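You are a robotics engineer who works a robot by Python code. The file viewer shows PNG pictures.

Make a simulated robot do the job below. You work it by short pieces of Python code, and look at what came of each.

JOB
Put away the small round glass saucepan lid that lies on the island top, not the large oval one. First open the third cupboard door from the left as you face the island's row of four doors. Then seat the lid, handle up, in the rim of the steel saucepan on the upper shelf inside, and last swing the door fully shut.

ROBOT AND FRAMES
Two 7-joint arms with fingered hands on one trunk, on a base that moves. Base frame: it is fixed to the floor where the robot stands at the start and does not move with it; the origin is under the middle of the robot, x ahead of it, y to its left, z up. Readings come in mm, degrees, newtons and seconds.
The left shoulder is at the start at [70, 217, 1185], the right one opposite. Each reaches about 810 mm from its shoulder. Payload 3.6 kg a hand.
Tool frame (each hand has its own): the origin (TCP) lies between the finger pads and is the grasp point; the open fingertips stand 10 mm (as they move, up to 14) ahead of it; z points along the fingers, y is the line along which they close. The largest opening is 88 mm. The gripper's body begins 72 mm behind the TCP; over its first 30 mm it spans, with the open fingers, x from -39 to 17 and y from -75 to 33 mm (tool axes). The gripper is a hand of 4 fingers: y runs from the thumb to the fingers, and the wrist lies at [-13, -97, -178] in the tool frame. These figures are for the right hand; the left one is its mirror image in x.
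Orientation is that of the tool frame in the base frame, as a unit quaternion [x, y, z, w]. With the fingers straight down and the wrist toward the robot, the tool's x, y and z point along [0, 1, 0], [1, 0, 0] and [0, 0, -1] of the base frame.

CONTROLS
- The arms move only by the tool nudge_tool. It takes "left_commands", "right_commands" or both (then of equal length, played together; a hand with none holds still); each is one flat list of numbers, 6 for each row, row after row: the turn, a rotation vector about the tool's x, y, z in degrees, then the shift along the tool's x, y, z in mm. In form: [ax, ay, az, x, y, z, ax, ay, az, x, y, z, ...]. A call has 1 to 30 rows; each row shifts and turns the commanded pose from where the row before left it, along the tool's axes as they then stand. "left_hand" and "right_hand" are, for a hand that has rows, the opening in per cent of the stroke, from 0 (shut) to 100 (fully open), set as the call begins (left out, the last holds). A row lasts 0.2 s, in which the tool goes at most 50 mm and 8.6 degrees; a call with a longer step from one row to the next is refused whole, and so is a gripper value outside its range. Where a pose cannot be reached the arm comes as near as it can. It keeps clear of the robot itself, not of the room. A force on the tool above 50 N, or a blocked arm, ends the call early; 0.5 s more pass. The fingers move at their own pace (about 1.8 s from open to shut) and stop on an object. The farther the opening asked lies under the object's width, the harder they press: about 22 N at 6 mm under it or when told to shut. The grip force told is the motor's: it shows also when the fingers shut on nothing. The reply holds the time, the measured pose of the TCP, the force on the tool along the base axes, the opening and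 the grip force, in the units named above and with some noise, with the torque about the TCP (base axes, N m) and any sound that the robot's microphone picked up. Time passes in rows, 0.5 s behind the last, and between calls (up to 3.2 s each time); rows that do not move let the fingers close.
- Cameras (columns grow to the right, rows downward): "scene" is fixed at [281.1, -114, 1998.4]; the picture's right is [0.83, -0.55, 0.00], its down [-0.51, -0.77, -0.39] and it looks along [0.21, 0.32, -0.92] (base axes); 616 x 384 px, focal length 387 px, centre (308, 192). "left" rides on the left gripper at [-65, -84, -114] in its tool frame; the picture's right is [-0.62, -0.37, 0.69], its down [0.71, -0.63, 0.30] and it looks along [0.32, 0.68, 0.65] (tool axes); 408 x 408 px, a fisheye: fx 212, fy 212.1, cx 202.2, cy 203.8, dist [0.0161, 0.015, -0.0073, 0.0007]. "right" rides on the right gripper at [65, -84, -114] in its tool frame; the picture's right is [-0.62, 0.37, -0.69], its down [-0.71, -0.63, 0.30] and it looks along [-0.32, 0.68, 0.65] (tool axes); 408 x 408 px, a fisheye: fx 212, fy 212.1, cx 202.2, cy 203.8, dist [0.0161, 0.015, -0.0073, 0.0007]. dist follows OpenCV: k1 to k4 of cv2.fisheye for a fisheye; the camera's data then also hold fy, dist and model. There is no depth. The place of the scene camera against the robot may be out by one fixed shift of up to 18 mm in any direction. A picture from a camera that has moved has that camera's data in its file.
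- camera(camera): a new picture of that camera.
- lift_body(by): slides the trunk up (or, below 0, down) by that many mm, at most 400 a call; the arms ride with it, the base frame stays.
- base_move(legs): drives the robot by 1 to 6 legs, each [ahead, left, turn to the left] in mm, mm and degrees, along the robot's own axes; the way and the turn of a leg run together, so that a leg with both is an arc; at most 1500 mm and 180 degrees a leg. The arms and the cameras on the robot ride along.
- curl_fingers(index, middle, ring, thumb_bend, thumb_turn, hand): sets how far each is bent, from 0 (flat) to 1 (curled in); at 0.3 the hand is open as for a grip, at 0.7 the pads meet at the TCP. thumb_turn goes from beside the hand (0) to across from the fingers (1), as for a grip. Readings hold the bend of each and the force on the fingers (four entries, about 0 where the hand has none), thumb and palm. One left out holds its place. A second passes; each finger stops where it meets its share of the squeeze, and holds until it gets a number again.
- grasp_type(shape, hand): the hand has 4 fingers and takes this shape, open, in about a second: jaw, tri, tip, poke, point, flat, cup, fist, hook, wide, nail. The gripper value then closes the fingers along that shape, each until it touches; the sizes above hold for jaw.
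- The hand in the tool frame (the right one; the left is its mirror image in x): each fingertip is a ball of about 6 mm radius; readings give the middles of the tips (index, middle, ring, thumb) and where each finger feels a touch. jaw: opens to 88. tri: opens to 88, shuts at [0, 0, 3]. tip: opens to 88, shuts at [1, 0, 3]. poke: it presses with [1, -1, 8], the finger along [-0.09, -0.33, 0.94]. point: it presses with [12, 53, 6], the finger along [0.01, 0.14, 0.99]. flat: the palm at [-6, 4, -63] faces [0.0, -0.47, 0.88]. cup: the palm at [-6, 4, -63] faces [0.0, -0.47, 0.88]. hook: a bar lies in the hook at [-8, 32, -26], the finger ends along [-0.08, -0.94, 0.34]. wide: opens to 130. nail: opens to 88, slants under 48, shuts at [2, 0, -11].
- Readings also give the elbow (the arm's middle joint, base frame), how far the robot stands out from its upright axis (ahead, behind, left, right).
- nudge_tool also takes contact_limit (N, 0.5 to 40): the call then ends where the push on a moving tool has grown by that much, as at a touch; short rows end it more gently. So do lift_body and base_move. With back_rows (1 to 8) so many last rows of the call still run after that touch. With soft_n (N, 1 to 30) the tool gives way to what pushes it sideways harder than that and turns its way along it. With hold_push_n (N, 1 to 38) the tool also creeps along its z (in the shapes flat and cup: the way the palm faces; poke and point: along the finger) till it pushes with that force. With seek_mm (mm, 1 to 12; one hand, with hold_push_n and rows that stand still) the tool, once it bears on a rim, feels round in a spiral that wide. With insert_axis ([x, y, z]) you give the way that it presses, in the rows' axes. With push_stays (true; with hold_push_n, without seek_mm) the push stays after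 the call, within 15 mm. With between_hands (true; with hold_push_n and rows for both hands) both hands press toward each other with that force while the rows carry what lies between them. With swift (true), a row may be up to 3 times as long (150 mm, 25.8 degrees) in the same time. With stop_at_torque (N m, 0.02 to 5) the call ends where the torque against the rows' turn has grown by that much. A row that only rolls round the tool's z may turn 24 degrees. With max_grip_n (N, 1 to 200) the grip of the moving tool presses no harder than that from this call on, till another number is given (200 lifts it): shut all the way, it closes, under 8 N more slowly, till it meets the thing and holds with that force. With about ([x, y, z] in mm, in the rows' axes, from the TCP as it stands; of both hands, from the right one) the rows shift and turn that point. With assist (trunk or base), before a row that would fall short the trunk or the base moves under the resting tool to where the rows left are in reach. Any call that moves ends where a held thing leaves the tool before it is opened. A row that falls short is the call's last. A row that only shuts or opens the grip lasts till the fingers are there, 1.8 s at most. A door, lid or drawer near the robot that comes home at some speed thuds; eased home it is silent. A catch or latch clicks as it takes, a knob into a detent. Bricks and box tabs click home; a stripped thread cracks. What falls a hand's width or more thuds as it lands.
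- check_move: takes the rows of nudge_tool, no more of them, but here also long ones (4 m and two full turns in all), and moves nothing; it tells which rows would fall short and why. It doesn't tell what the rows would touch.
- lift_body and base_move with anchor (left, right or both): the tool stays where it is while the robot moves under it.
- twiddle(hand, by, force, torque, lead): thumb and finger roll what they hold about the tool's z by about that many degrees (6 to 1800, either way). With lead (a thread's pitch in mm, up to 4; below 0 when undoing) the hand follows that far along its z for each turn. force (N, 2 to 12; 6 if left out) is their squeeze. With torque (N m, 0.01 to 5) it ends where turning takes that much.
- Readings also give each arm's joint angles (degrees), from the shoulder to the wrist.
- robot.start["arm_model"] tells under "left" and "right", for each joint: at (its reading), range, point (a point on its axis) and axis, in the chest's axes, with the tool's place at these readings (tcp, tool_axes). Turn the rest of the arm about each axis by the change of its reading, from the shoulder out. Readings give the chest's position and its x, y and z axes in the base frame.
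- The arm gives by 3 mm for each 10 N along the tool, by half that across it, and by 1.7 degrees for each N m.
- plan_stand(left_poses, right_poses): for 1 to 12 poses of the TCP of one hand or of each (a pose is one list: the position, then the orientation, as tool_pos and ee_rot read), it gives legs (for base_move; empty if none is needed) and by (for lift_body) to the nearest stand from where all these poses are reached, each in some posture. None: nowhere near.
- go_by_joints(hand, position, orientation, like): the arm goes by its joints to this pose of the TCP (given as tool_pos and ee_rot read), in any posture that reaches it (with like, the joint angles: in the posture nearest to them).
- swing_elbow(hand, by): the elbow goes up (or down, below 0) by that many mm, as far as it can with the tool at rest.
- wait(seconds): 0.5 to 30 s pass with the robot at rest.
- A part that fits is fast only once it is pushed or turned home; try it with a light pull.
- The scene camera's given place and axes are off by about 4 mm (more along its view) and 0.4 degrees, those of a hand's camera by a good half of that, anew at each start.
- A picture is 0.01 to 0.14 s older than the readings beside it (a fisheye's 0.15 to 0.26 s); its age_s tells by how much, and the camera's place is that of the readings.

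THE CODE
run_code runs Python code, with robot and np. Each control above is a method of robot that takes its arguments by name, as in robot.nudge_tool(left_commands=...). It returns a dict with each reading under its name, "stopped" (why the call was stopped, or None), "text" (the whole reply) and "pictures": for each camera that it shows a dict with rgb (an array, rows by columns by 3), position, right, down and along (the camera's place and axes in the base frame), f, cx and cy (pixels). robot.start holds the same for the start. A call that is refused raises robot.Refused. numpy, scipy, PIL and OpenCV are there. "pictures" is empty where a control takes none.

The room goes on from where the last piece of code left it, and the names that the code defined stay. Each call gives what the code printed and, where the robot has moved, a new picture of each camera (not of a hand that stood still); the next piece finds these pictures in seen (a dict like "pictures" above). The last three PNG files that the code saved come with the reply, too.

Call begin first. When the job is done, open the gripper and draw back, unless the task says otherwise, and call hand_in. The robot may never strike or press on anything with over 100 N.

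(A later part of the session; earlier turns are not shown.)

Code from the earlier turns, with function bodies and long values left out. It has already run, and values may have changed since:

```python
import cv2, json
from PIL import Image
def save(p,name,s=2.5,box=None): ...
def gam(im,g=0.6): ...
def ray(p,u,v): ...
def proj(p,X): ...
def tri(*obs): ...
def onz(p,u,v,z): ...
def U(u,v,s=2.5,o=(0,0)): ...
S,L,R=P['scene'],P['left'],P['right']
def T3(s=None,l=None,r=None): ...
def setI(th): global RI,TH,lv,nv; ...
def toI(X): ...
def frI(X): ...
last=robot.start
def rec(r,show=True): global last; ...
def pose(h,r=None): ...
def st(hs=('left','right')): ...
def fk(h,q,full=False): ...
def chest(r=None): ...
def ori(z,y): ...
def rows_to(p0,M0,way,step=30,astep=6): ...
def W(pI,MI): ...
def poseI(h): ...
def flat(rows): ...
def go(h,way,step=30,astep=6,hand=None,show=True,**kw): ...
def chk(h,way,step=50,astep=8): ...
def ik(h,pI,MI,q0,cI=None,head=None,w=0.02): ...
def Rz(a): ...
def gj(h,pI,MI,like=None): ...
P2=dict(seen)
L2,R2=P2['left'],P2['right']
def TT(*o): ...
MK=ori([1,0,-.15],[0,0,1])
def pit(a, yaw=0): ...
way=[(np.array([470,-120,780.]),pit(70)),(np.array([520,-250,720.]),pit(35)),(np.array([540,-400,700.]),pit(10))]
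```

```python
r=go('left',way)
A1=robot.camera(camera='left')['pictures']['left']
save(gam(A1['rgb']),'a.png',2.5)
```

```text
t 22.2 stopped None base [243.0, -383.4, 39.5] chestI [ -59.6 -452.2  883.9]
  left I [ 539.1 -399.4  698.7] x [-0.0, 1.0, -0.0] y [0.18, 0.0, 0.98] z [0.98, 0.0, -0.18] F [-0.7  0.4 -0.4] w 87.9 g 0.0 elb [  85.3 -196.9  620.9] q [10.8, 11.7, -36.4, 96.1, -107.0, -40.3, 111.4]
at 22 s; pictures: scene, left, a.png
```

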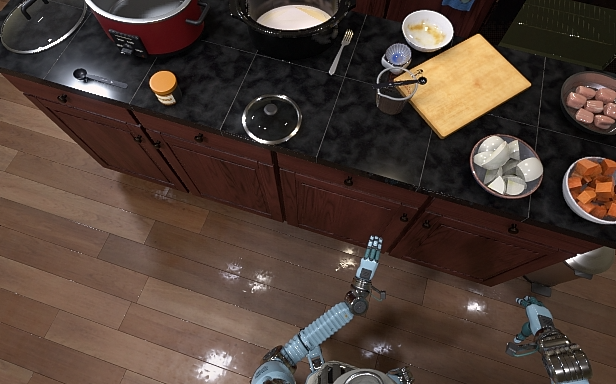

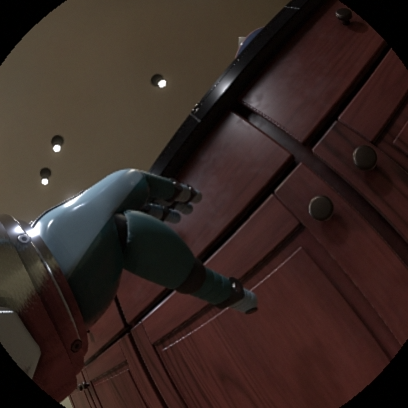

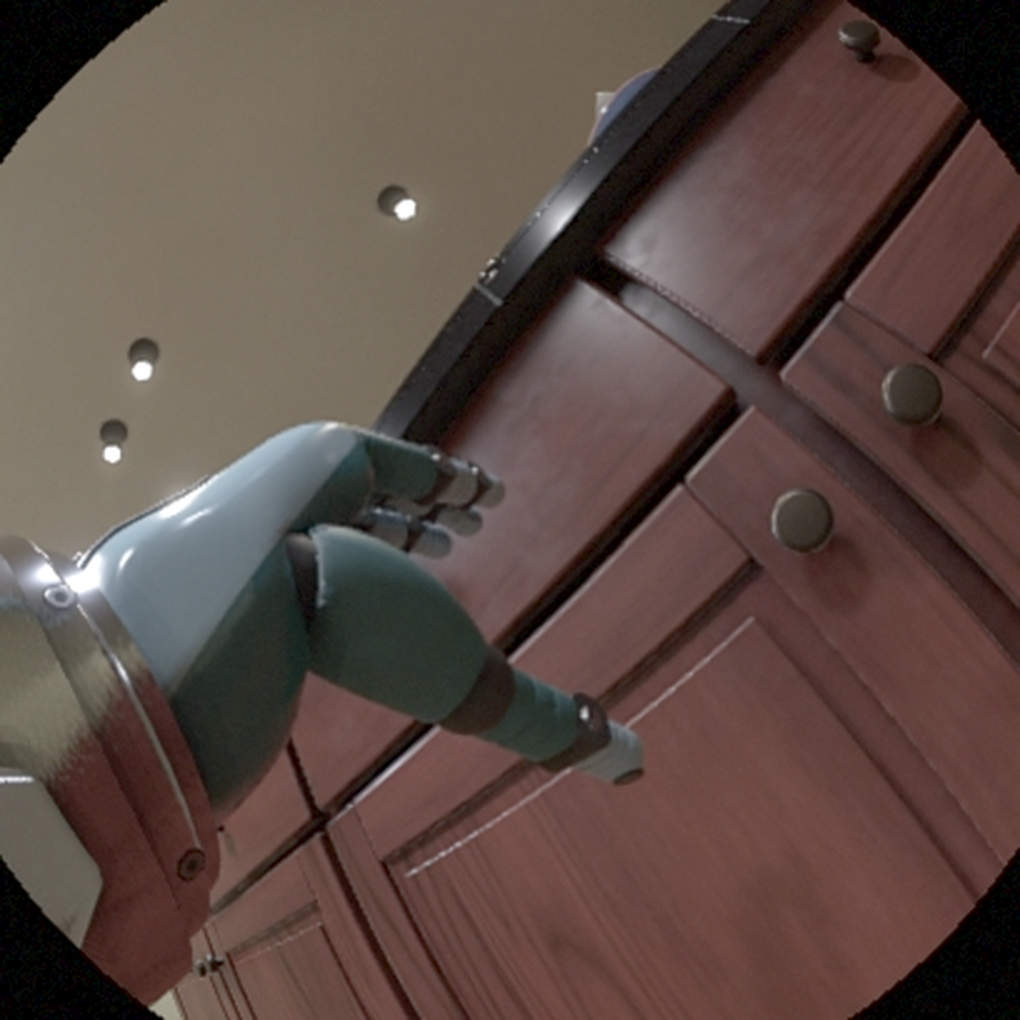

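```python
def cam(h):
    robot.wait(seconds=0.5)
    return robot.camera(camera=h)['pictures'][h]
r=go('left',[(np.array([590,-300,700.]),pit(10))]); A2=cam('left')
r=go('left',[(np.array([600,-470,690.]),pit(10))]); A3=cam('left')
save(gam(A2['rgb']),'a.png',2.5);save(gam(A3['rgb']),'b.png',2.5)
```

```text
t 23.6 stopped None base [243.0, -383.4, 39.5] chestI [ -59.7 -452.6  883.9]
  left I [ 591.2 -299.8  702.2] x [0.0, 1.0, -0.0] y [0.18, 0.0, 0.98] z [0.98, -0.0, -0.18] F [-0.3 -0.1 -0.5] w 87.9 g 0.0 elb [ 108.  -140.1  640.3] q [16.8, 23.1, -31.4, 90.8, -104.6, -36.4, 124.8]
t 25.7 stopped None base [242.9, -383.3, 39.5] chestI [ -59.7 -452.3  883.5]
  left I [ 599.3 -472.1  688.6] x [-0.0, 1.0, -0.0] y [0.17, 0.0, 0.98] z [0.98, -0.0, -0.17] F [ 0.3 -0.5  0. ] w 87.9 g 0.0 elb [ 160.4 -252.9  651.8] q [27.9, 0.8, -44.9, 70.3, -107.4, -48.0, 116.8]
at 26 s; pictures: scene, left, a.png, b.png
```

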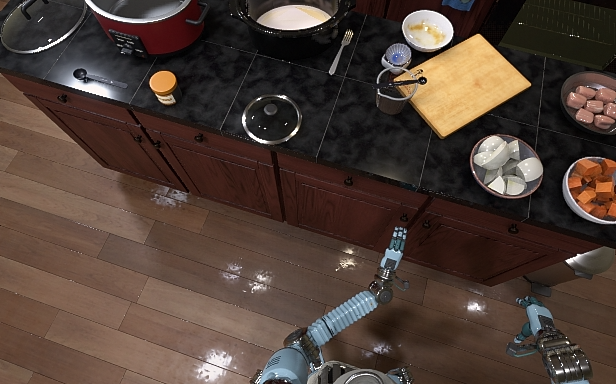

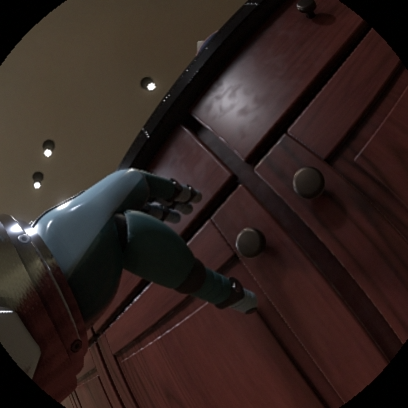

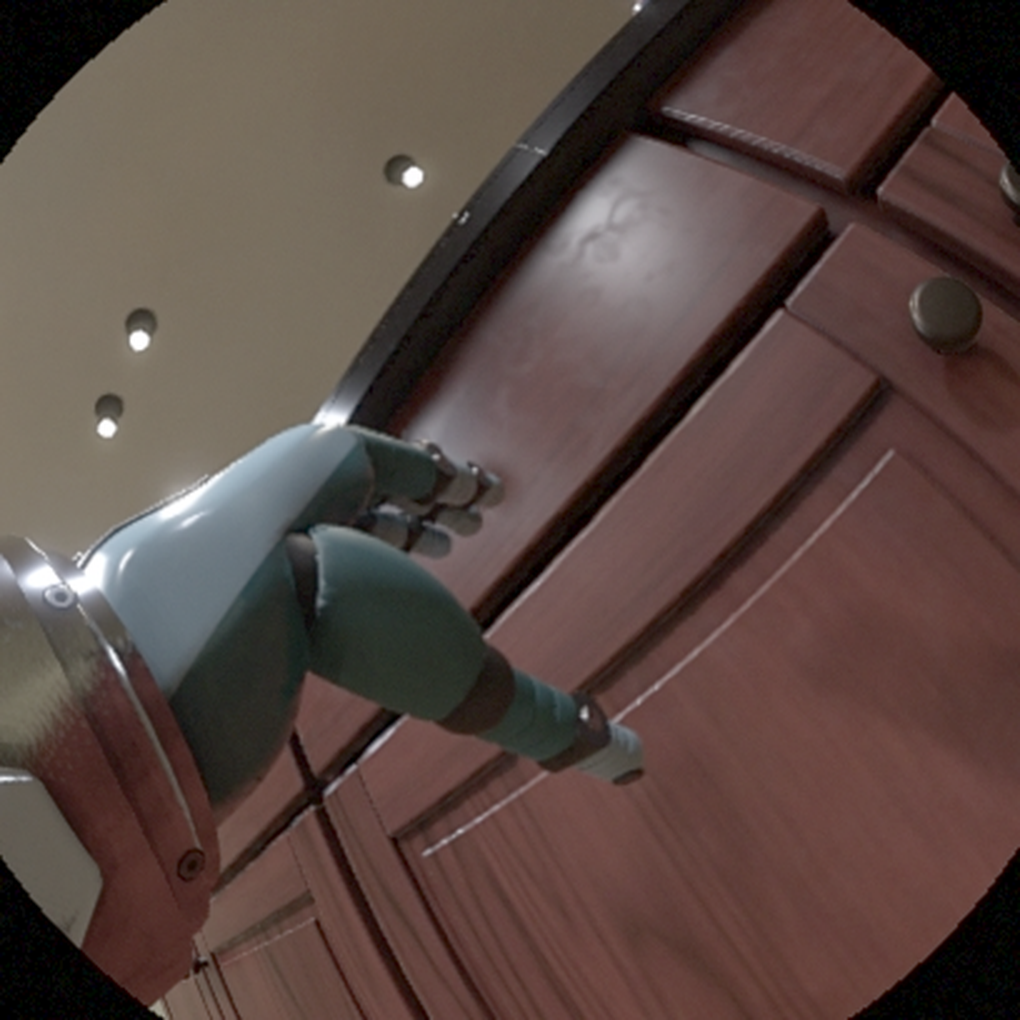

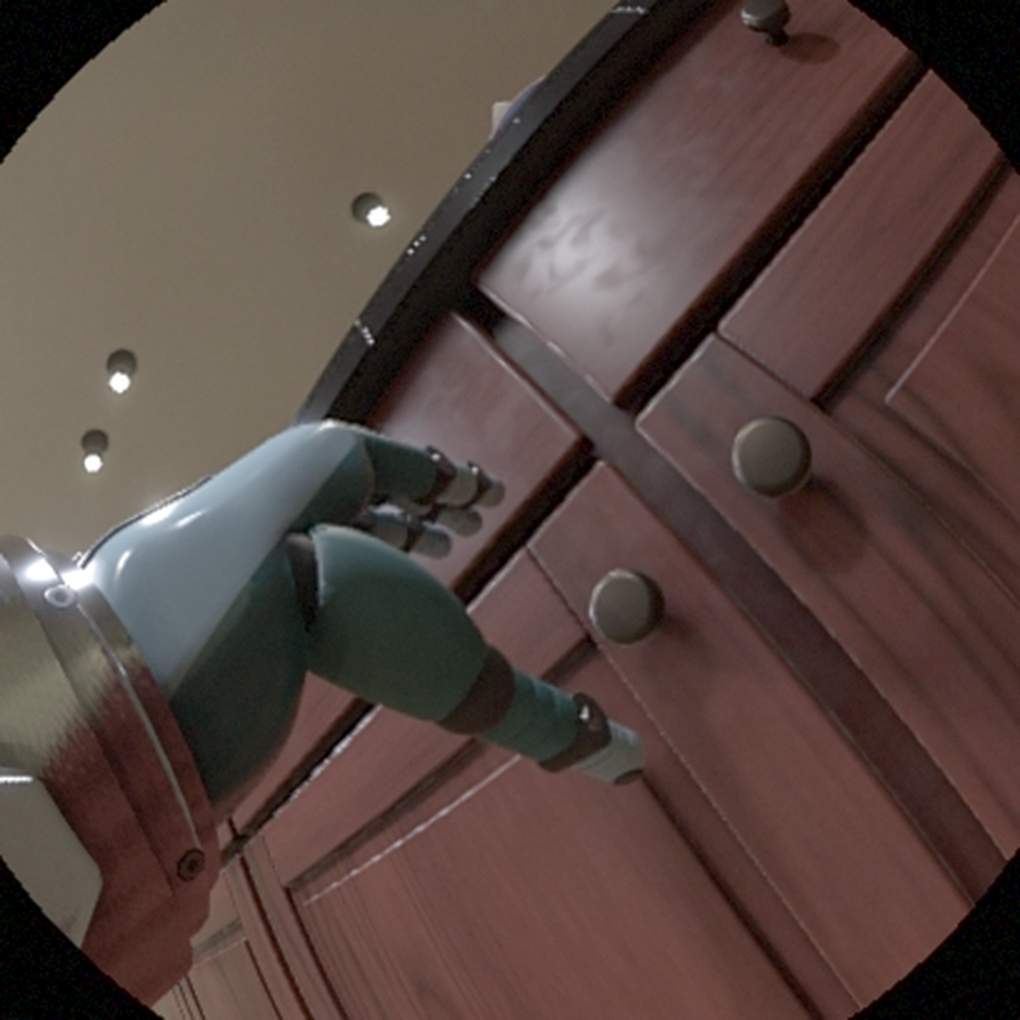

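```python
K,e=TT((A1,(802,520)),(A2,(946,314)),(A3,(625,606)));print('knob',K,e)
print('knob+L2',TT((A1,(802,520)),(A2,(946,314)),(A3,(625,606)),(L2,(843,170))))
print('knob4',TT((A1,(912,394)),(A3,(772,457))))
print('TR',TT((A1,(753,406)),(A2,(853,223)),(A3,(602,461))))
print('stile joint',TT((A1,(686,483)),(A2,(785,307)),(A3,(528,546))))
print('TL',TT((A1,(327,826)),(A2,(323,799)),(A3,(242,848)),(L2,(503,462))))
print('panel TR',TT((A1,(752,618)),(A2,(893,451)),(L2,(802,202))))
print('panel TL',TT((A1,(408,875)),(A2,(424,855)),(A3,(305,904)),(L2,(603,432))))
o,d1=ray(A3,*U(625,568));o,d2=ray(A3,*U(625,644));print('dia',np.linalg.norm(frI(K)-o)*np.arccos(d1@d2))
save(gam(A3['rgb']),'a.png',12,(285,0,345,35))
save(gam(L2['rgb']),'b.png',12,(320,35,365,85))
```

```text
knob [ 663.1 -472.1  690. ] [1.2, 0.2, 1.4]
knob+L2 (array([ 665.8, -472. ,  690.7]), [1.4, 1.2, 1.6, 1.1])
knob4 (array([ 661.6, -551.7,  689.6]), [1.0, 1.0])
TR (array([ 685.2, -499.8,  757.2]), [1.6, 0.3, 1.4])
stile joint (array([ 687. , -442.8,  756.9]), [1.8, 0.6, 1.4])
TL (array([692.4,   0.5, 757.1]), [1.8, 1.7, 2.5, 1.6])
panel TR (array([ 693.6, -420.8,  677.8]), [1.5, 1.1, 0.6])
panel TL (array([695.2, -82. , 677.1]), [1.5, 1.2, 1.1, 0.2])
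dia 29.87134594736717
at 26 s; pictures: a.png, b.png
```

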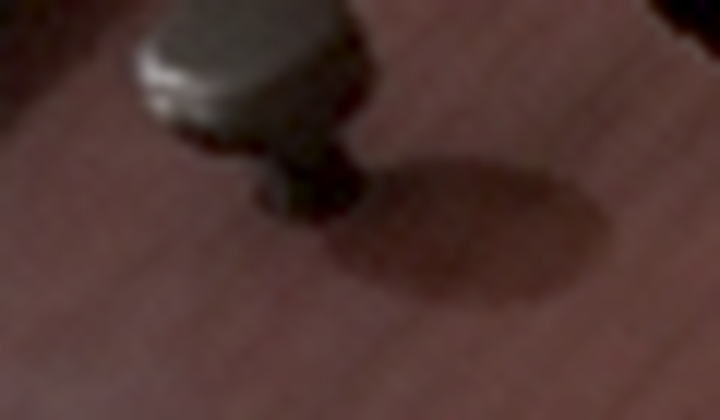

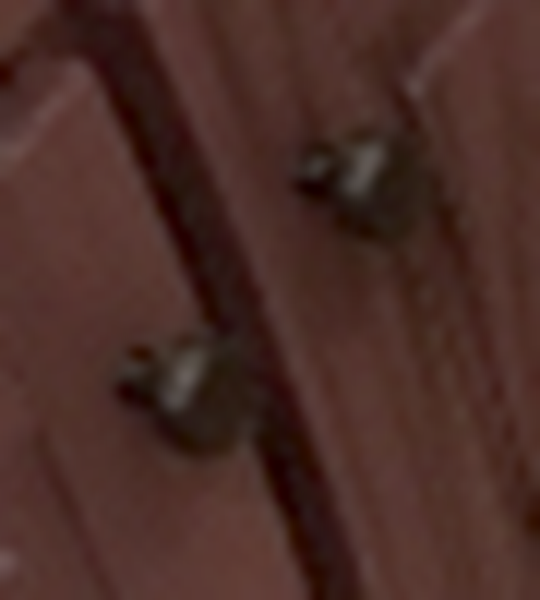

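```python
r=go('left',[(np.array([635,-473,690.]),pit(2))],hand=65)
r=go('left',[(np.array([669,-473,690.]),pit(2))],step=6,contact_limit=6)
print(r['left_fingertips'],r['left_finger forces'])
A4=cam('left');save(gam(A4['rgb']),'a.png',5,(120,140,320,340))
```

```text
t 27.0 stopped None base [242.9, -383.4, 39.5] chestI [ -60.3 -451.5  884. ]
  left I [ 634.4 -472.8  691.4] x [0.0, 1.0, 0.01] y [0.03, -0.01, 1.0] z [1.0, 0.0, -0.03] F [-0.1 -0.   0.4] w 62.5 g 5.5 elb [ 204.3 -272.8  688.5] q [40.8, -2.7, -52.9, 47.9, -112.4, -59.5, 133.2]
t 29.6 stopped None base [243.0, -383.3, 39.5] chestI [ -60.  -451.5  884.3]
  left I [ 666.8 -470.8  689.8] x [0.01, 1.0, -0.0] y [0.04, 0.0, 1.0] z [1.0, -0.01, -0.04] F [ 0.5  0.6 -1. ] w 57.9 g 0.1 elb [ 240.4 -307.8  743.8] q [58.1, -8.2, -86.2, 25.0, -80.2, -69.1, 144.3]
[[-4.9, 33.3, 3.8], [8.8, 34.8, 2.6], [23.3, 35.0, -0.2], [0.4, -35.0, 3.4]] [0.0, 0.0, 0.1, 0.0, 0.0, 0.0]
at 30 s; pictures: scene, left, a.png
```

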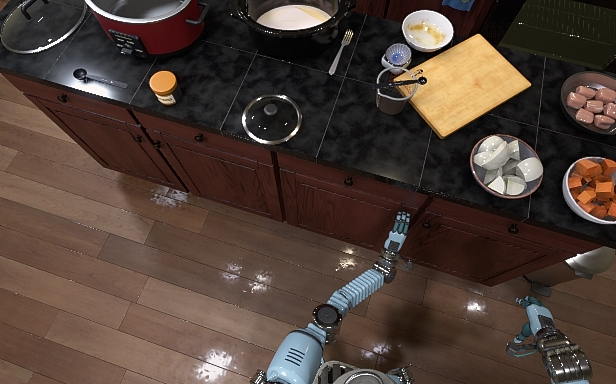

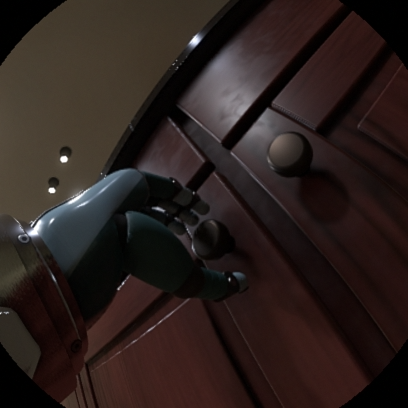

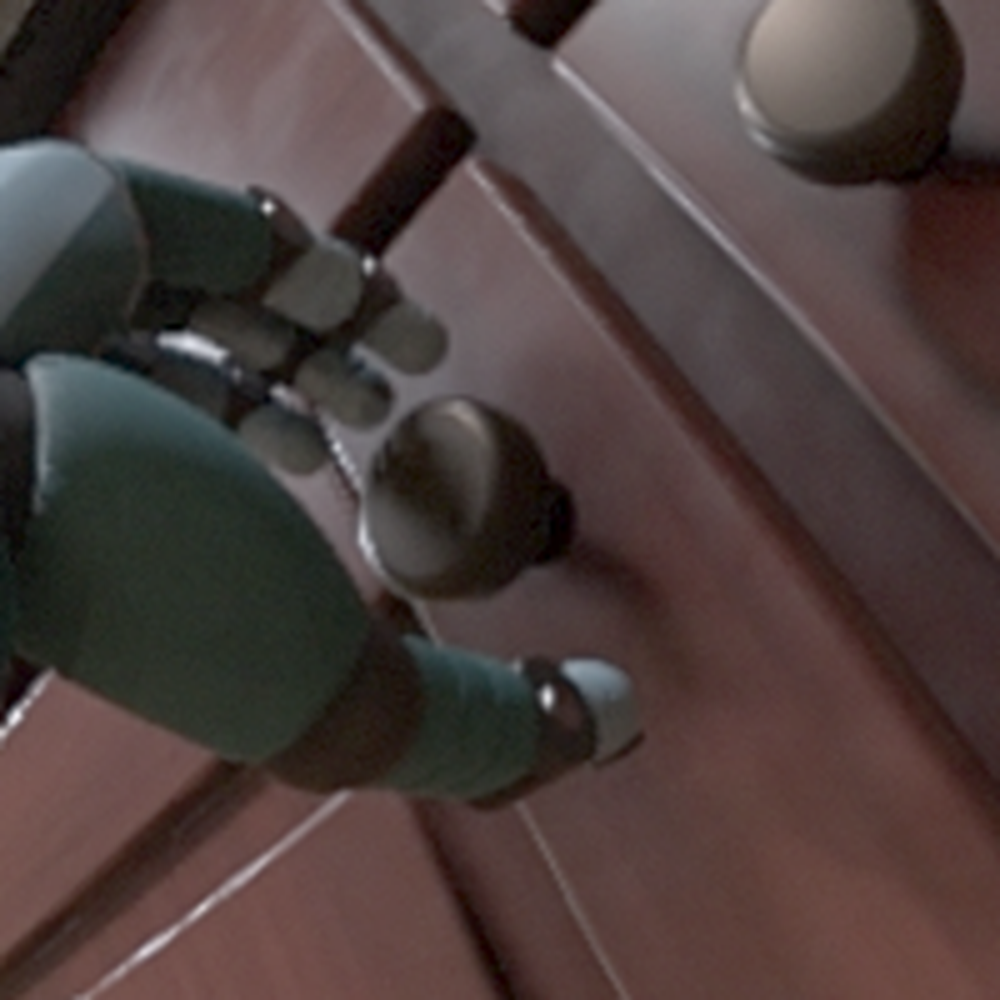

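```python
X,e=tri((A1,*U(802,520)),(A2,*U(946,314)),(A3,*U(625,606)),(A4,*U(458,497,5,(120,140))));print(toI(X),e)
p,M=pose('left');print('knob in tool',M.T@(X-p))
HG=np.array([695,0,0.])
pI,MI=poseI('left')
def arc(pI,MI,angs,lag=0): return [(HG+Rz(-a)@(pI-HG),Rz(-a*(1-lag))@MI) for a in angs]
chk('left',arc(pI,MI,range(5,75,5)))
```

```text
[ 664.5 -472.5  690.4] [1.4, 0.2, 1.5, 0.9]
knob in tool [-1.7  0.5 -2.4]
left hand would fall short: row 11, 12, 13, 14 (row 11: joint 3, 7 at its end (1 is at the shoulder); short by 38.0 mm and 5.0 degrees; another posture of the arm reaches the last pose; with assist the robot looks for a place from which the rows are in reach)
left fingertips at the last pose, as now bent (base frame): [[276.0, 43.0, 722.0], [282.0, 55.0, 723.0], [287.0, 69.0, 723.0], [276.0, 49.0, 653.0]]
at 30 s; pictures: scene
```

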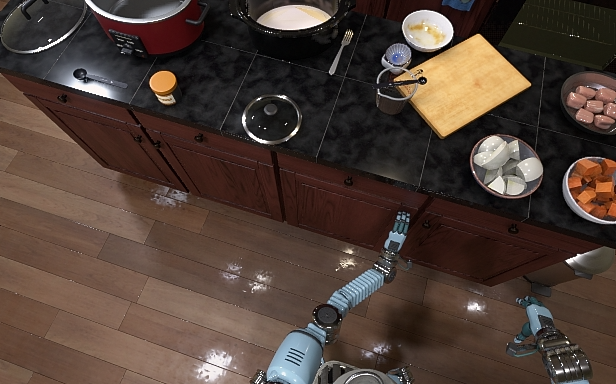

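```python
r=go('left',[(np.array([668.5,-473,690.3]),pit(2))],step=3)
def grip(h,pc,n=1,**kw):
    r=rec(robot.nudge_tool(**{h+'_commands':[0.]*6*n,h+'_hand':pc},**kw),False); st([h]); print(r[h+'_fingertips'],r[h+'_finger forces'],r[h+'_moment']); return r
r=grip('left',0,3)
print(r['text'][-900:])
A5=cam('left');save(gam(A5['rgb']),'a.png',5,(120,140,320,340))
```

```text
t 30.3 stopped None base [243.0, -383.4, 39.5] chestI [ -60.1 -451.7  884.4]
  left I [ 666.6 -471.1  689.5] x [0.01, 1.0, -0.0] y [0.04, 0.0, 1.0] z [1.0, -0.01, -0.04] F [-0.8 -0.4 -0.6] w 57.9 g 0.0 elb [ 238.4 -304.4  742.1] q [58.0, -8.1, -86.1, 25.2, -80.2, -69.2, 144.2]
t 32.9 stopped None base [243.0, -383.4, 39.5] chestI [ -60.4 -453.1  884.7]
  left I [ 670.  -471.1  687.2] x [0.0, 1.0, 0.0] y [0.04, -0.0, 1.0] z [1.0, -0.0, -0.04] F [ 4.3 -2.2 -0.8] w 13.9 g 21.4 elb [ 238.8 -305.7  744.4] q [58.1, -8.4, -86.2, 24.6, -80.2, -68.9, 144.3]
[[-2.0, 15.5, 4.7], [8.7, 6.8, 1.2], [23.3, 6.8, 0.0], [0.5, -13.6, 2.3]] [17.3, 4.6, 0.1, 0.0, 18.9, 0.1] [0.04, 0.12, 0.05]
t_elbow: [379.0, -82.7, 744.4]
right_tool_pos: [778.8, -344.7, 965.1]
right_ee_rot: [0.424, 0.905, -0.001, -0.001]
right_wrist_force: [-0.2, -0.4, -0.6]
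right_mean force: [-0.1, -0.01, 0.06]
right_moment: [0.04, 0.0, -0.01]
right_gripper_width: 87.4
right_grip_force: 0.0
right_shape: jaw
right_bend: [0.3, 0.3, 0.3, 0.3, 0.97]
right_finger forces: [0.0, 0.1, 0.0, 0.0, 0.1, 0.0]
right_fingertips: [[5.8, 48.7, 1.4], [-8.5, 49.7, 3.5], [-23.8, 50.1, -0.3], [-0.1, -49.1, 1.2]]
right_joint angles: [102.3, 74.2, -55.4, 111.2, -92.2, 102.3, -145.3]
right_elbow: [669.8, -650.0, 924.3]
left joints allow a turn about the tool's z of: [130.0, 0.0]
trunk travel left (down, up): [-375.0, 565.0]
robot x, y, heading: [243.0, -383.4, 39.5]
stands out: [742.0, 339.0, 370.0, 548.0]
chest position: [242.9, -387.2, 884.7]
chest axes: [[0.7709, 0.6369, -0.001], [-0.6369, 0.7709, 0.0004], [0.001, 0.0003, 1.0]]
at 33 s; pictures: scene, left, a.png
```

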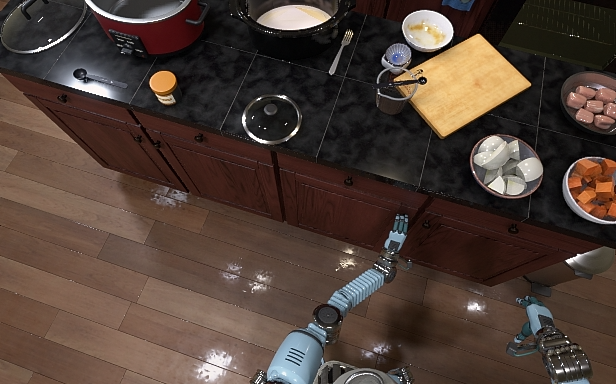

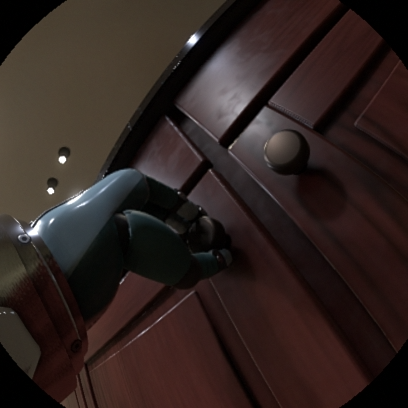

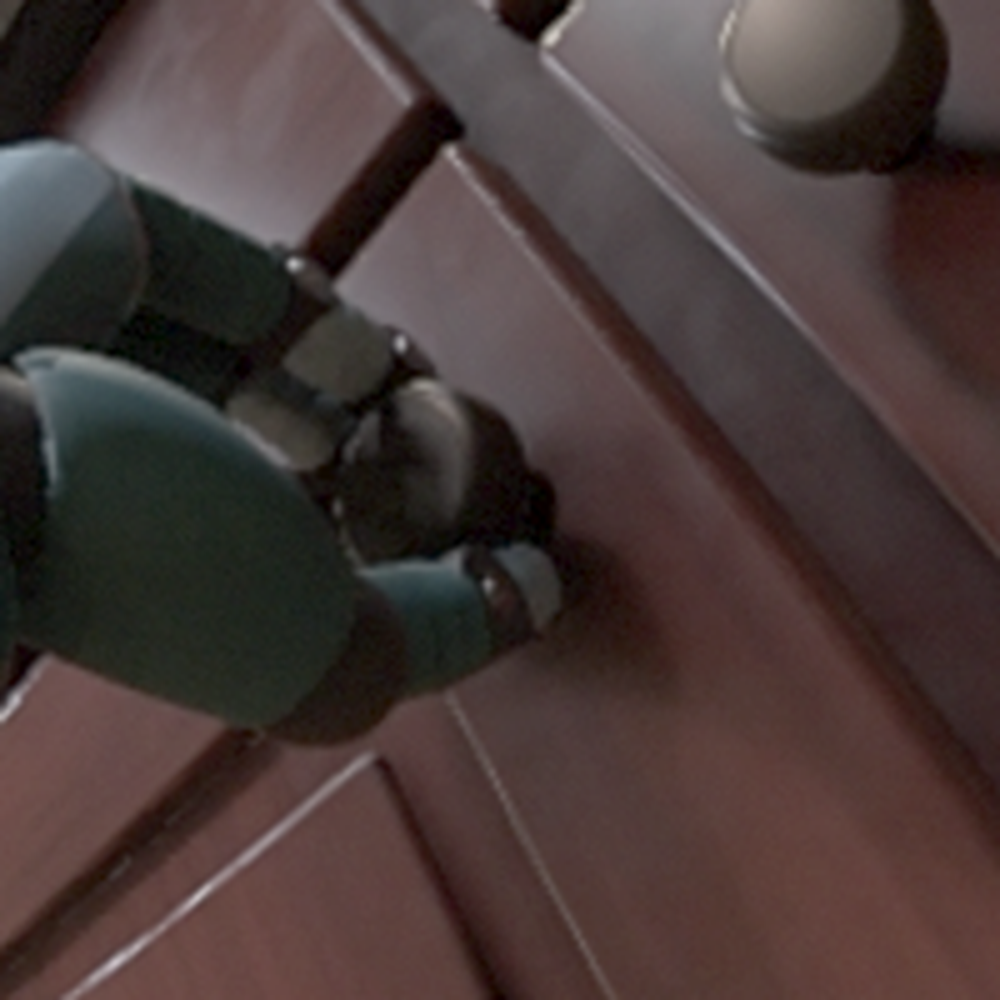

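```python
pI0,MI0=poseI('left'); pI0=pI0+np.array([-2,0,1.5])
r=go('left',arc(pI0,MI0,[0.5,1,1.5,2,3,4,5,6,7,8,9,10]),step=12)
print(r['left_fingertips'],r['left_finger forces'],r['left_moment']); print([l for l in r['text'].split('\n') if not l.startswith(('left_','right_'))])
```

```text
t 36.2 stopped None base [243.0, -383.4, 39.5] chestI [ -59.7 -451.5  884.1]
  left I [ 583.7 -460.2  688.8] x [0.17, 0.98, -0.0] y [0.04, -0.0, 1.0] z [0.98, -0.17, -0.04] F [0.6 2.4 0.8] w 13.6 g 22.0 elb [ 234.5 -175.9  727.4] q [54.9, 18.6, -90.9, 71.6, -78.7, -72.8, 132.6]
[[-3.0, 11.7, 3.1], [9.7, 5.5, -0.1], [23.3, 6.8, 0.0], [1.1, -14.0, 1.1]] [15.6, 1.0, 0.0, 0.0, 18.4, 0.0] [-0.02, -0.12, 0.01]
['clock: 36.2', "left joints allow a turn about the tool's z of: [200.0, -90.0]", 'trunk travel left (down, up): [-375.0, 565.0]', 'robot x, y, heading: [243.0, -383.4, 39.5]', 'stands out: [658.0, 339.0, 370.0, 547.0]', 'chest position: [242.5, -385.5, 884.1]', 'chest axes: [[0.771, 0.6369, -0.0006], [-0.6369, 0.771, -0.0005], [0.0001, 0.0007, 1.0]]']
at 36 s; pictures: scene, left
```

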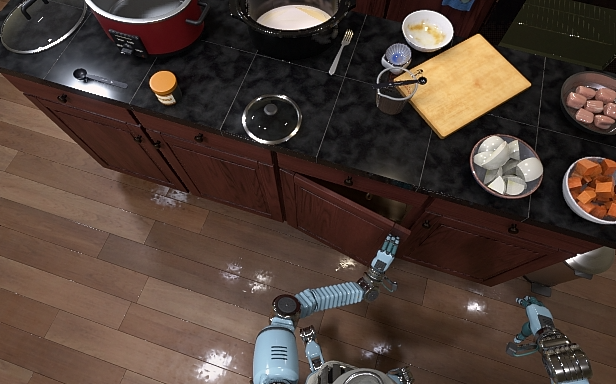

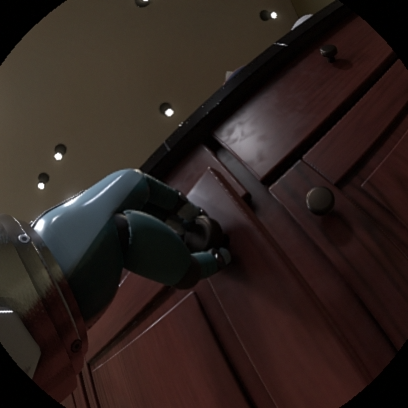

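```python
for q in [(307,328),(312,345),(260,372),(402,370)]:
    for z in (30,100,150):
        X=toI(onz(seen['scene'],*q,z)); print(q,X,np.linalg.norm((X-HG)[:2]).round())
r=go('left',arc(pI0,MI0,np.arange(11.5,25.1,1.5)),step=15)
print(r['left_fingertips'],r['left_finger forces'],r['left_moment'])
```

```text
(307, 328) [ 252.  -229.3   30. ] 499.0
(307, 328) [ 248.2 -230.6  100. ] 503.0
(307, 328) [ 245.4 -231.6  150. ] 506.0
(312, 345) [ 186.3 -274.1   30. ] 578.0
(312, 345) [ 184.7 -273.8  100. ] 579.0
(312, 345) [ 183.7 -273.7  150. ] 580.0
(260, 372) [  5.5 -77.9  30. ] 694.0
(260, 372) [ 10.4 -84.6 100. ] 690.0
(260, 372) [ 13.9 -89.4 150. ] 687.0
(402, 370) [ 204.3 -702.8   30. ] 857.0
(402, 370) [ 202.2 -687.3  100. ] 846.0
(402, 370) [ 200.6 -676.2  150. ] 838.0
t 38.7 stopped None base [243.0, -383.4, 39.5] chestI [ -59.8 -453.9  885.7]
  left I [ 471.8 -415.8  687. ] x [0.43, 0.9, 0.0] y [0.04, -0.02, 1.0] z [0.9, -0.43, -0.05] F [-1.5 -2.4 -0.9] w 12.4 g 22.3 elb [187.1 -71.  750.8] q [53.7, 43.0, -98.4, 101.6, -89.2, -72.1, 138.9]
[[-7.9, 11.5, 3.4], [9.3, 4.1, -0.1], [23.3, 6.8, 0.0], [-0.3, -13.3, 1.8]] [18.6, 2.8, 0.1, 0.0, 20.1, 0.0] [0.02, -0.18, -0.02]
at 39 s; pictures: scene, left
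```

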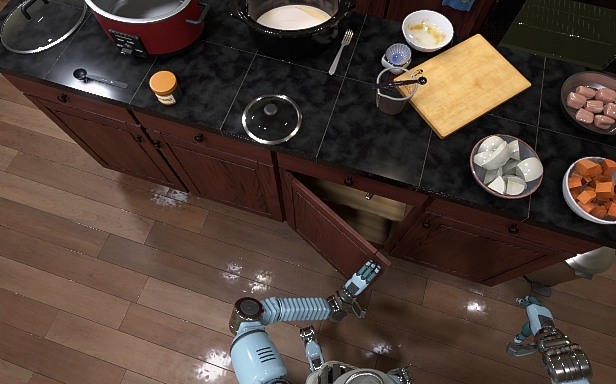

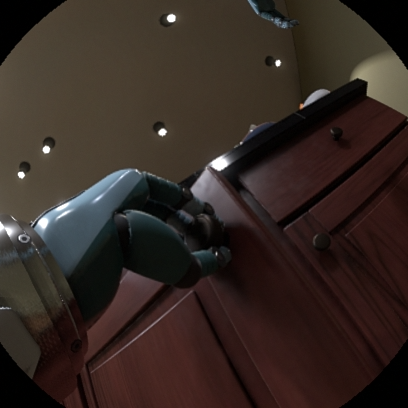

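```python
r=rec(robot.base_move(legs=[[-110,0,0]],anchor='left'))
print(r['left_fingertips'],r['left_finger forces'],r['left_moment'])
chk('left',arc(pI0,MI0,np.arange(30,96,5)))
chk('left',[(HG+Rz(-a)@(pI0-HG),Rz(-(25+(a-25)*.75))@MI0) for a in np.arange(30,96,5)])
```

```text
t 42.1 stopped None base [159.5, -456.0, 39.7] chestI [-167.6 -451.6  883.9]
  left I [ 472.9 -416.9  688.9] x [0.43, 0.9, 0.01] y [0.03, -0.03, 1.0] z [0.9, -0.43, -0.04] F [-0.2 -1.5 -0.7] w 13.4 g 21.9 elb [ 117.8 -119.5  752.6] q [59.6, 30.7, -96.2, 75.8, -88.8, -66.1, 153.7]
  right I [ 270.7 -762.3  964.9] x [0.0, 1.0, 0.0] y [1.0, -0.0, -0.0] z [-0.0, 0.0, -1.0] F [-0.9 -0.7  0.5] w 87.4 g 0.0 elb [  -7.8 -930.7  921.7] q [102.1, 73.8, -54.8, 111.0, -92.3, 102.7, -145.2]
[[-4.5, 10.9, 3.1], [9.3, 4.1, -0.1], [23.3, 6.8, 0.0], [-1.5, -13.2, 1.2]] [23.7, 8.7, 0.0, 0.0, 20.6, 0.0] [0.25, -0.09, -0.06]
left hand would fall short: row 4, 5, 6, 7, 8, 9, 10, 11, 12, 13, 14 (row 4: joint 3, 7 at its end (1 is at the shoulder); short by 7.0 mm and 1.0 degrees; no clear posture reaches the last pose from here; it does with the base 71.0 mm ahead and 71.0 to the left and the trunk moved by -150.0; with assist the robot looks for a place from which the rows are in reach)
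left fingertips at the last pose, as now bent (base frame): [[131.0, 193.0, 700.0], [141.0, 204.0, 695.0], [152.0, 211.0, 697.0], [133.0, 198.0, 676.0]]
left hand would fall short: row 5, 6, 7, 8, 9, 10, 11, 12, 13, 14 (row 5: joint 3, 7 at its end (1 is at the shoulder); short by 5.0 mm and 1.0 degrees; the last pose is in reach with the trunk moved by -200.0 mm; with assist the robot looks for a place from which the rows are in reach)
left fingertips at the last pose, as now bent (base frame): [[132.0, 193.0, 700.0], [139.0, 206.0, 694.0], [147.0, 217.0, 696.0], [133.0, 198.0, 676.0]]
at 42 s; pictures: scene, right, left
```

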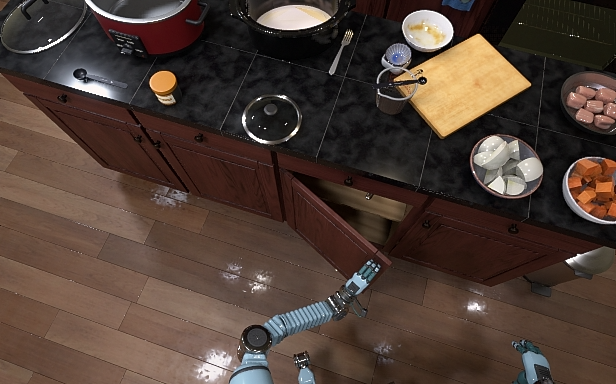

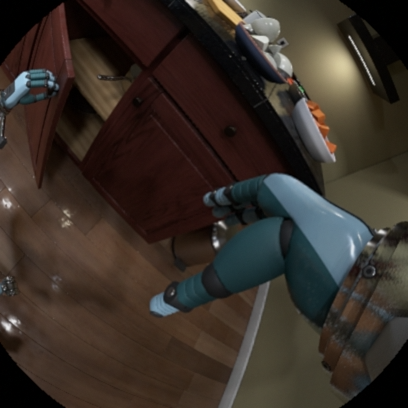

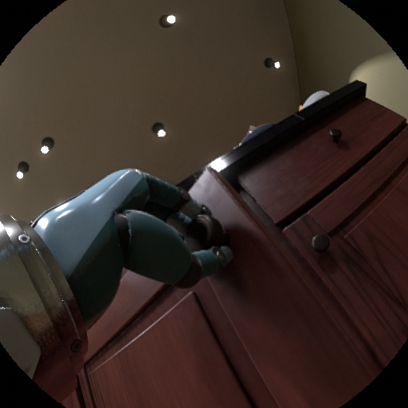

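```python
r=go('left',arc(pI0,MI0,np.arange(26.5,40.1,1.5)),step=15)
print(r['left_fingertips'],r['left_finger forces'],r['left_moment'])
q00=np.array(last['left_joint angles'])
for cI,hd in (([-167,-451,884],0),([-167,-451,700],0),([-200,-250,760],0),([-220,-150,800],-20),([-200,-50,850],-35)):
    q=q00.copy();print(cI,hd)
    for a in (40,55,70,85,100):
        q,e,pts=ik('left',HG+Rz(-a)@(pI0-HG),Rz(-a)@MI0,q,cI=cI,head=hd); print('  ',a,q,round(e,1),pts[3])
```

```text
t 44.6 stopped None base [159.4, -456.1, 39.7] chestI [-168.1 -451.7  883.9]
  left I [ 370.7 -344.5  688.1] x [0.65, 0.76, 0.0] y [0.03, -0.03, 1.0] z [0.76, -0.65, -0.04] F [-2.8 -1.8  0.5] w 13.3 g 21.7 elb [ 59.5 -27.3 786.8] q [60.5, 54.6, -103.2, 96.8, -104.9, -69.1, 169.4]
[[-5.2, 10.9, 2.8], [9.8, 2.5, -1.7], [23.3, 6.8, 0.0], [-1.5, -13.2, 1.2]] [26.1, 3.6, 0.0, 0.0, 20.5, 0.0] [0.13, -0.26, -0.11]
[-167, -451, 884] 0
   40 [  60.5   54.6 -103.2   97.2 -104.7  -68.8  169. ] 0.0 [ 59.6 -24.4 787.5]
   55 [  86.6   62.4 -144.   106.8 -108.9  -89.   169. ] 67.0 [ 45.    3.8 851.8]
   70 [  75.1   66.1 -144.    93.3 -128.4 -108.7  169. ] 161.5 [ 20.5  12.7 828.2]
   85 [  73.8   72.8 -144.    82.4 -146.2 -112.   169. ] 253.9 [ -9.3  25.9 833.9]
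   100 [  75.4   73.6 -144.    66.6 -161.  -112.   169. ] 352.9 [-11.2  27.2 837.2]
[-167, -451, 700] 0
   40 [ 75.8  69.2 -92.5 120.  -89.1 -46.9 163.9] 0.0 [ 24.4  15.  667.8]
   55 [ 119.6   84.6 -144.   134.2  -97.1  -56.3  169. ] 92.4 [-47.8  40.5 700.7]
   70 [ 104.3   84.4 -144.   128.9 -113.8  -77.8  169. ] 221.1 [-48.2  40.3 688. ]
   85 [  88.    77.3 -144.    99.3 -138.5 -112.   169. ] 330.6 [-20.1  32.8 673.6]
   100 [  89.5   79.4 -144.    80.7 -155.3 -112.   169. ] 432.8 [-29.4  35.5 675.7]
[-200, -250, 760] 0
   40 [ 69.5  28.2 -93.3  96.7 -78.4 -53.4 141.4] 0.0 [111.   72.6 668. ]
   55 [  75.2   53.9 -102.3  115.4  -98.5  -53.   167.7] 0.0 [ 48.6 174.3 706.4]
   70 [ 106.    60.9 -144.   126.5 -102.7  -73.8  169. ] 88.5 [ 20.5 201.  778.5]
   85 [  94.1   63.8 -144.   117.1 -121.7  -90.8  169. ] 208.6 [  9.  208.4 746.1]
   100 [  86.5   63.2 -144.    92.5 -144.  -112.   169. ] 312.1 [  8.5 206.9 727.8]
[-220, -150, 800] -20
   40 [ 64.4  35.8 -92.2  94.5 -74.8 -63.5 133.8] 0.0 [171.9  85.8 694.3]
   55 [ 65.2  61.4 -99.4 117.  -91.5 -61.3 151.7] 0.0 [131.5 197.4 729.4]
   70 [  99.7   77.3 -144.   126.  -108.8  -72.7  169. ] 37.9 [ 86.9 253.2 789.8]
   85 [  85.2   79.5 -144.   117.3 -127.4  -92.9  169. ] 149.6 [ 73.3 261.2 770.8]
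   100 [  76.4   79.7 -144.    97.7 -145.6 -112.   169. ] 243.2 [ 67.6 263.4 761.4]
[-200, -50, 850] -35
   40 [ 57.7  35.8 -90.9  88.5 -73.9 -73.5 128.7] 0.0 [228.7  84.1 720.5]
   55 [ 55.9  59.3 -98.4 114.  -87.4 -72.9 139. ] 0.0 [221.  193.2 753.1]
   70 [  52.9   83.6 -104.7  125.  -111.8  -73.9  163.2] 0.0 [172.9 286.5 808.6]
   85 [ -49.7  121.4  -27.3  121.7 -115.1 -112.   169. ] 19.7 [218.3 219.7 916.2]
   100 [ -33.6  116.3  -49.7  115.7 -136.5 -112.   169. ] 111.2 [189.6 257.8 925.2]
at 45 s; pictures: scene, left
```

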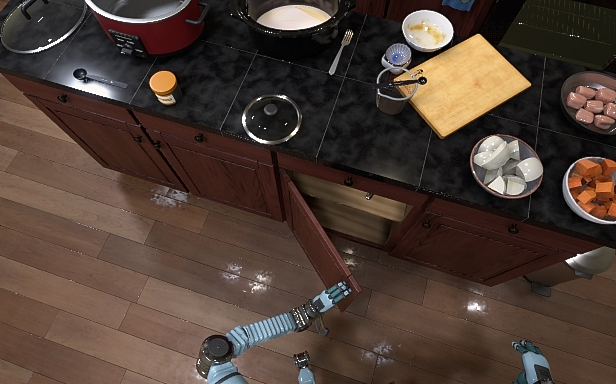

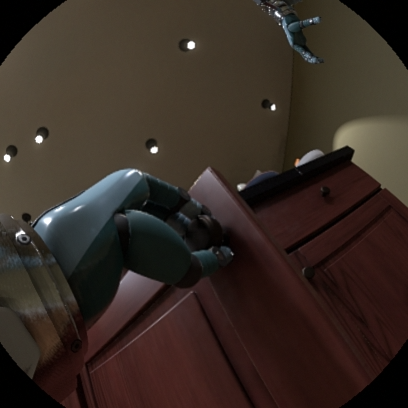

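```python
r=grip('left',65,2)
pI,MI=poseI('left')
w1=[(pI-MI[:,2]*30+np.array([0,0,0]),Rz(6)@MI),(pI-MI[:,2]*60,Rz(15)@MI)]
chk('left',w1)
r=go('left',w1,step=12,astep=3)
```

```text
t 46.6 stopped None base [159.4, -456.1, 39.7] chestI [-169.1 -451.9  884.1]
  left I [ 370.9 -343.4  690.2] x [0.64, 0.77, -0.0] y [0.04, -0.03, 1.0] z [0.76, -0.64, -0.05] F [-0.6 -0.8  0. ] w 55.2 g 0.1 elb [ 62.  -22.5 790.2] q [60.5, 54.9, -103.2, 97.2, -104.4, -68.7, 169.2]
[[-5.4, 33.5, 3.3], [9.8, 34.5, 2.6], [23.2, 35.3, 0.3], [0.2, -35.5, 3.2]] [0.0, 0.1, 0.0, 0.1, 0.0, 0.0] [0.0, 0.0, -0.02]
every row is in reach
left fingertips at the last pose, as now bent (base frame): [[451.0, -30.0, 726.0], [448.0, -17.0, 726.0], [441.0, -4.0, 727.0], [446.0, -26.0, 656.0]]
t 48.2 stopped None base [159.4, -456.1, 39.7] chestI [-168.6 -452.7  884.6]
  left I [ 325.8 -304.2  691.8] x [0.42, 0.91, 0.01] y [0.04, -0.02, 1.0] z [0.91, -0.42, -0.04] F [0.6 1.5 0.9] w 55.2 g 0.1 elb [ 20.2   2.6 795.5] q [54.8, 63.9, -103.2, 111.6, -96.1, -75.6, 149.3]
at 48 s; pictures: scene, left
```

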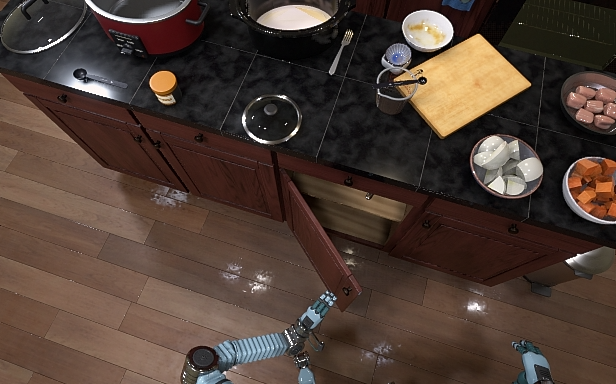

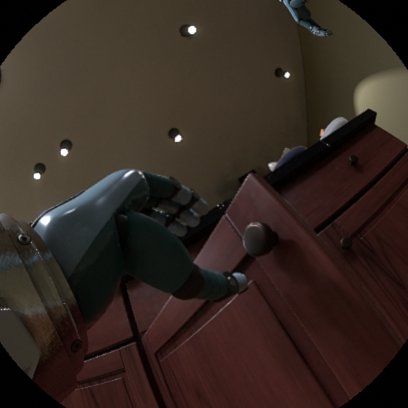

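```python
r=rec(robot.lift_body(by=170))
def edge(a,z=738,rad=430,tilt=15):
    t=np.radians(tilt)
    return (HG+Rz(-a)@(np.array([698,-rad,z])-HG),Rz(-a)@ori([0,np.sin(t)*0,-1],[1,0,0]))
way=[(np.array([380,-300,860.]),pit(45,-30)),edge(40,830),edge(40)]+[edge(a) for a in range(50,111,10)]
chk('left',way)
q=np.array(last['left_joint angles'])
for w in way:
    q,e,pts=ik('left',*w,q);print(w[0],q,round(e,1),pts[3])
```

```text
t 50.9 stopped None base [159.4, -456.1, 39.7] chestI [-168.3 -451.8 1054.2]
  left I [ 325.6 -304.4  859.9] x [0.42, 0.91, 0.0] y [0.04, -0.02, 1.0] z [0.9, -0.42, -0.04] F [-0.7 -0.4  0.2] w 55.3 g 0.1 elb [ 21.6  -1.7 962.6] q [55.5, 63.8, -103.9, 111.6, -95.9, -75.7, 149.4]
  right I [ 270.  -762.7 1134.2] x [0.0, 1.0, 0.0] y [1.0, -0.0, -0.0] z [-0.0, 0.0, -1.0] F [-0.2  0.7 -0.5] w 87.4 g 0.0 elb [  -7.3 -929.5 1091.6] q [101.7, 73.8, -54.5, 111.0, -92.4, 102.8, -145.2]
left hand would fall short: row 27, 28 (row 27: the arm is stretched; short by 15.0 mm and 2.0 degrees; no clear posture reaches the last pose from here; it does with the base 71.0 mm ahead and 71.0 to the left; it does with the tool turned by [28.0, 10.0, 0.0] degrees about the base axes; with assist the robot looks for a place from which the rows are in reach)
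left fingertips at the last pose, as now bent (base frame): [[138.0, 264.0, 738.0], [152.0, 268.0, 738.0], [165.0, 272.0, 740.0], [120.0, 331.0, 739.0]]
[ 380. -300.  860.] [  85.2   73.7 -110.   121.4  -42.8  -23.5  123.2] 0.0 [   6.3   23.1 1035.2]
[ 420.9 -331.3  830. ] [ 81.2  47.9 -86.1  93.4  79.6 -50.9   7.2] 0.0 [ 108.4  -49.4 1024.1]
[ 420.9 -331.3  738. ] [ 73.   45.  -90.   87.9  74.2 -40.8   6.5] 0.0 [110.3 -60.3 990.7]
[ 367.5 -278.7  738. ] [ 70.4  59.1 -88.6  98.6  85.8 -39.9 -13.5] 0.0 [ 61.1 -12.5 998.5]
[ 324.1 -217.6  738. ] [ 66.6  71.  -85.7 102.6 102.  -42.8 -39.8] 0.0 [  12.1   17.4 1009.2]
[ 292.  -149.9  738. ] [ 63.9  79.3 -83.8  99.7 117.1 -50.8 -66. ] 0.0 [ -23.2   31.8 1021.6]
[272.1 -77.6 738. ] [ 62.8  82.3 -82.9  90.1 126.  -63.3 -87.8] 0.0 [ -36.2   35.7 1027.1]
[265.  -3. 738.] [  63.2   79.1  -82.1   73.   128.2  -78.5 -106.6] 0.0 [ -22.4   31.5 1021.1]
[271.   71.7 738. ] [  67.1   66.4  -83.    42.3  124.2  -96.3 -127.7] 0.0 [  31.3    7.1 1003.7]
[289.9 144.2 738. ] [  70.8   51.9  -77.6   11.2  107.6 -106.5 -151.2] 40.0 [ 87.8 -34.8 996.3]
at 51 s; pictures: scene, right, left
```

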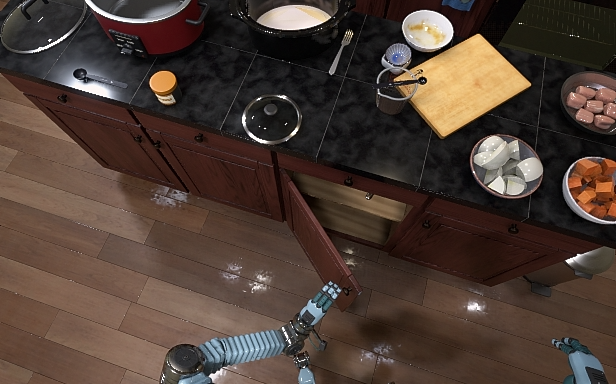

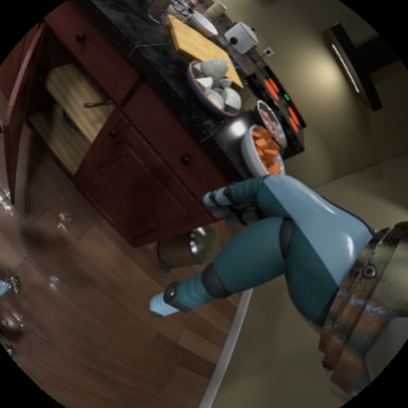

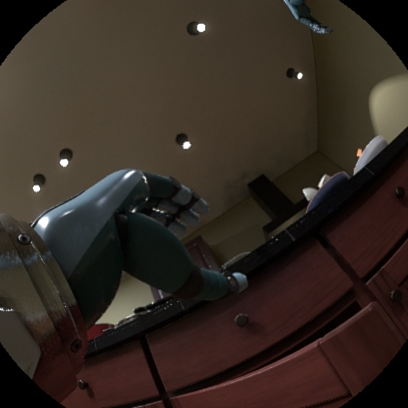

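```python
r=go('left',[(np.array([350,-300,880.]),pit(45,-30)),edge(40,810)],hand=80)
B1=cam('left')
def over(p,pts,s=2.5,g=.6,box=None,col=(0,255,0),name='a.png',line=False):
    im=gam(p['rgb'],g); o=(0,0)
    if box: im=im[box[1]:box[3],box[0]:box[2]];o=box[:2]
    im=np.array(Image.fromarray(np.ascontiguousarray(im)).resize((int(im.shape[1]*s),int(im.shape[0]*s)),Image.LANCZOS))
    if len(pts):
      for u,v in proj(p,frI(np.array(pts,float))):
        cv2.circle(im,(int(round((u-o[0]+.5)*s-.5)),int(round((v-o[1]+.5)*s-.5))),2,col,-1)
    Image.fromarray(im).save(name)
def dtop(a): return [HG+Rz(-a)@(np.array([n,-y,757])-HG) for n in (688,707) for y in range(0,501,20)]
over(B1,dtop(40))
```

```text
t 54.5 stopped None base [159.3, -456.1, 39.7] chestI [-168.8 -451.9 1054.4]
  left I [ 421.3 -330.8  810.3] x [0.65, 0.76, 0.0] y [0.76, -0.65, -0.0] z [0.0, 0.0, -1.0] F [-0.2  0.1 -0.1] w 69.1 g 0.0 elb [ 121.9  -78.2 1121.6] q [112.1, 39.0, -130.9, 92.4, 103.7, -27.3, 5.9]
at 55 s; pictures: scene, left, a.png
```

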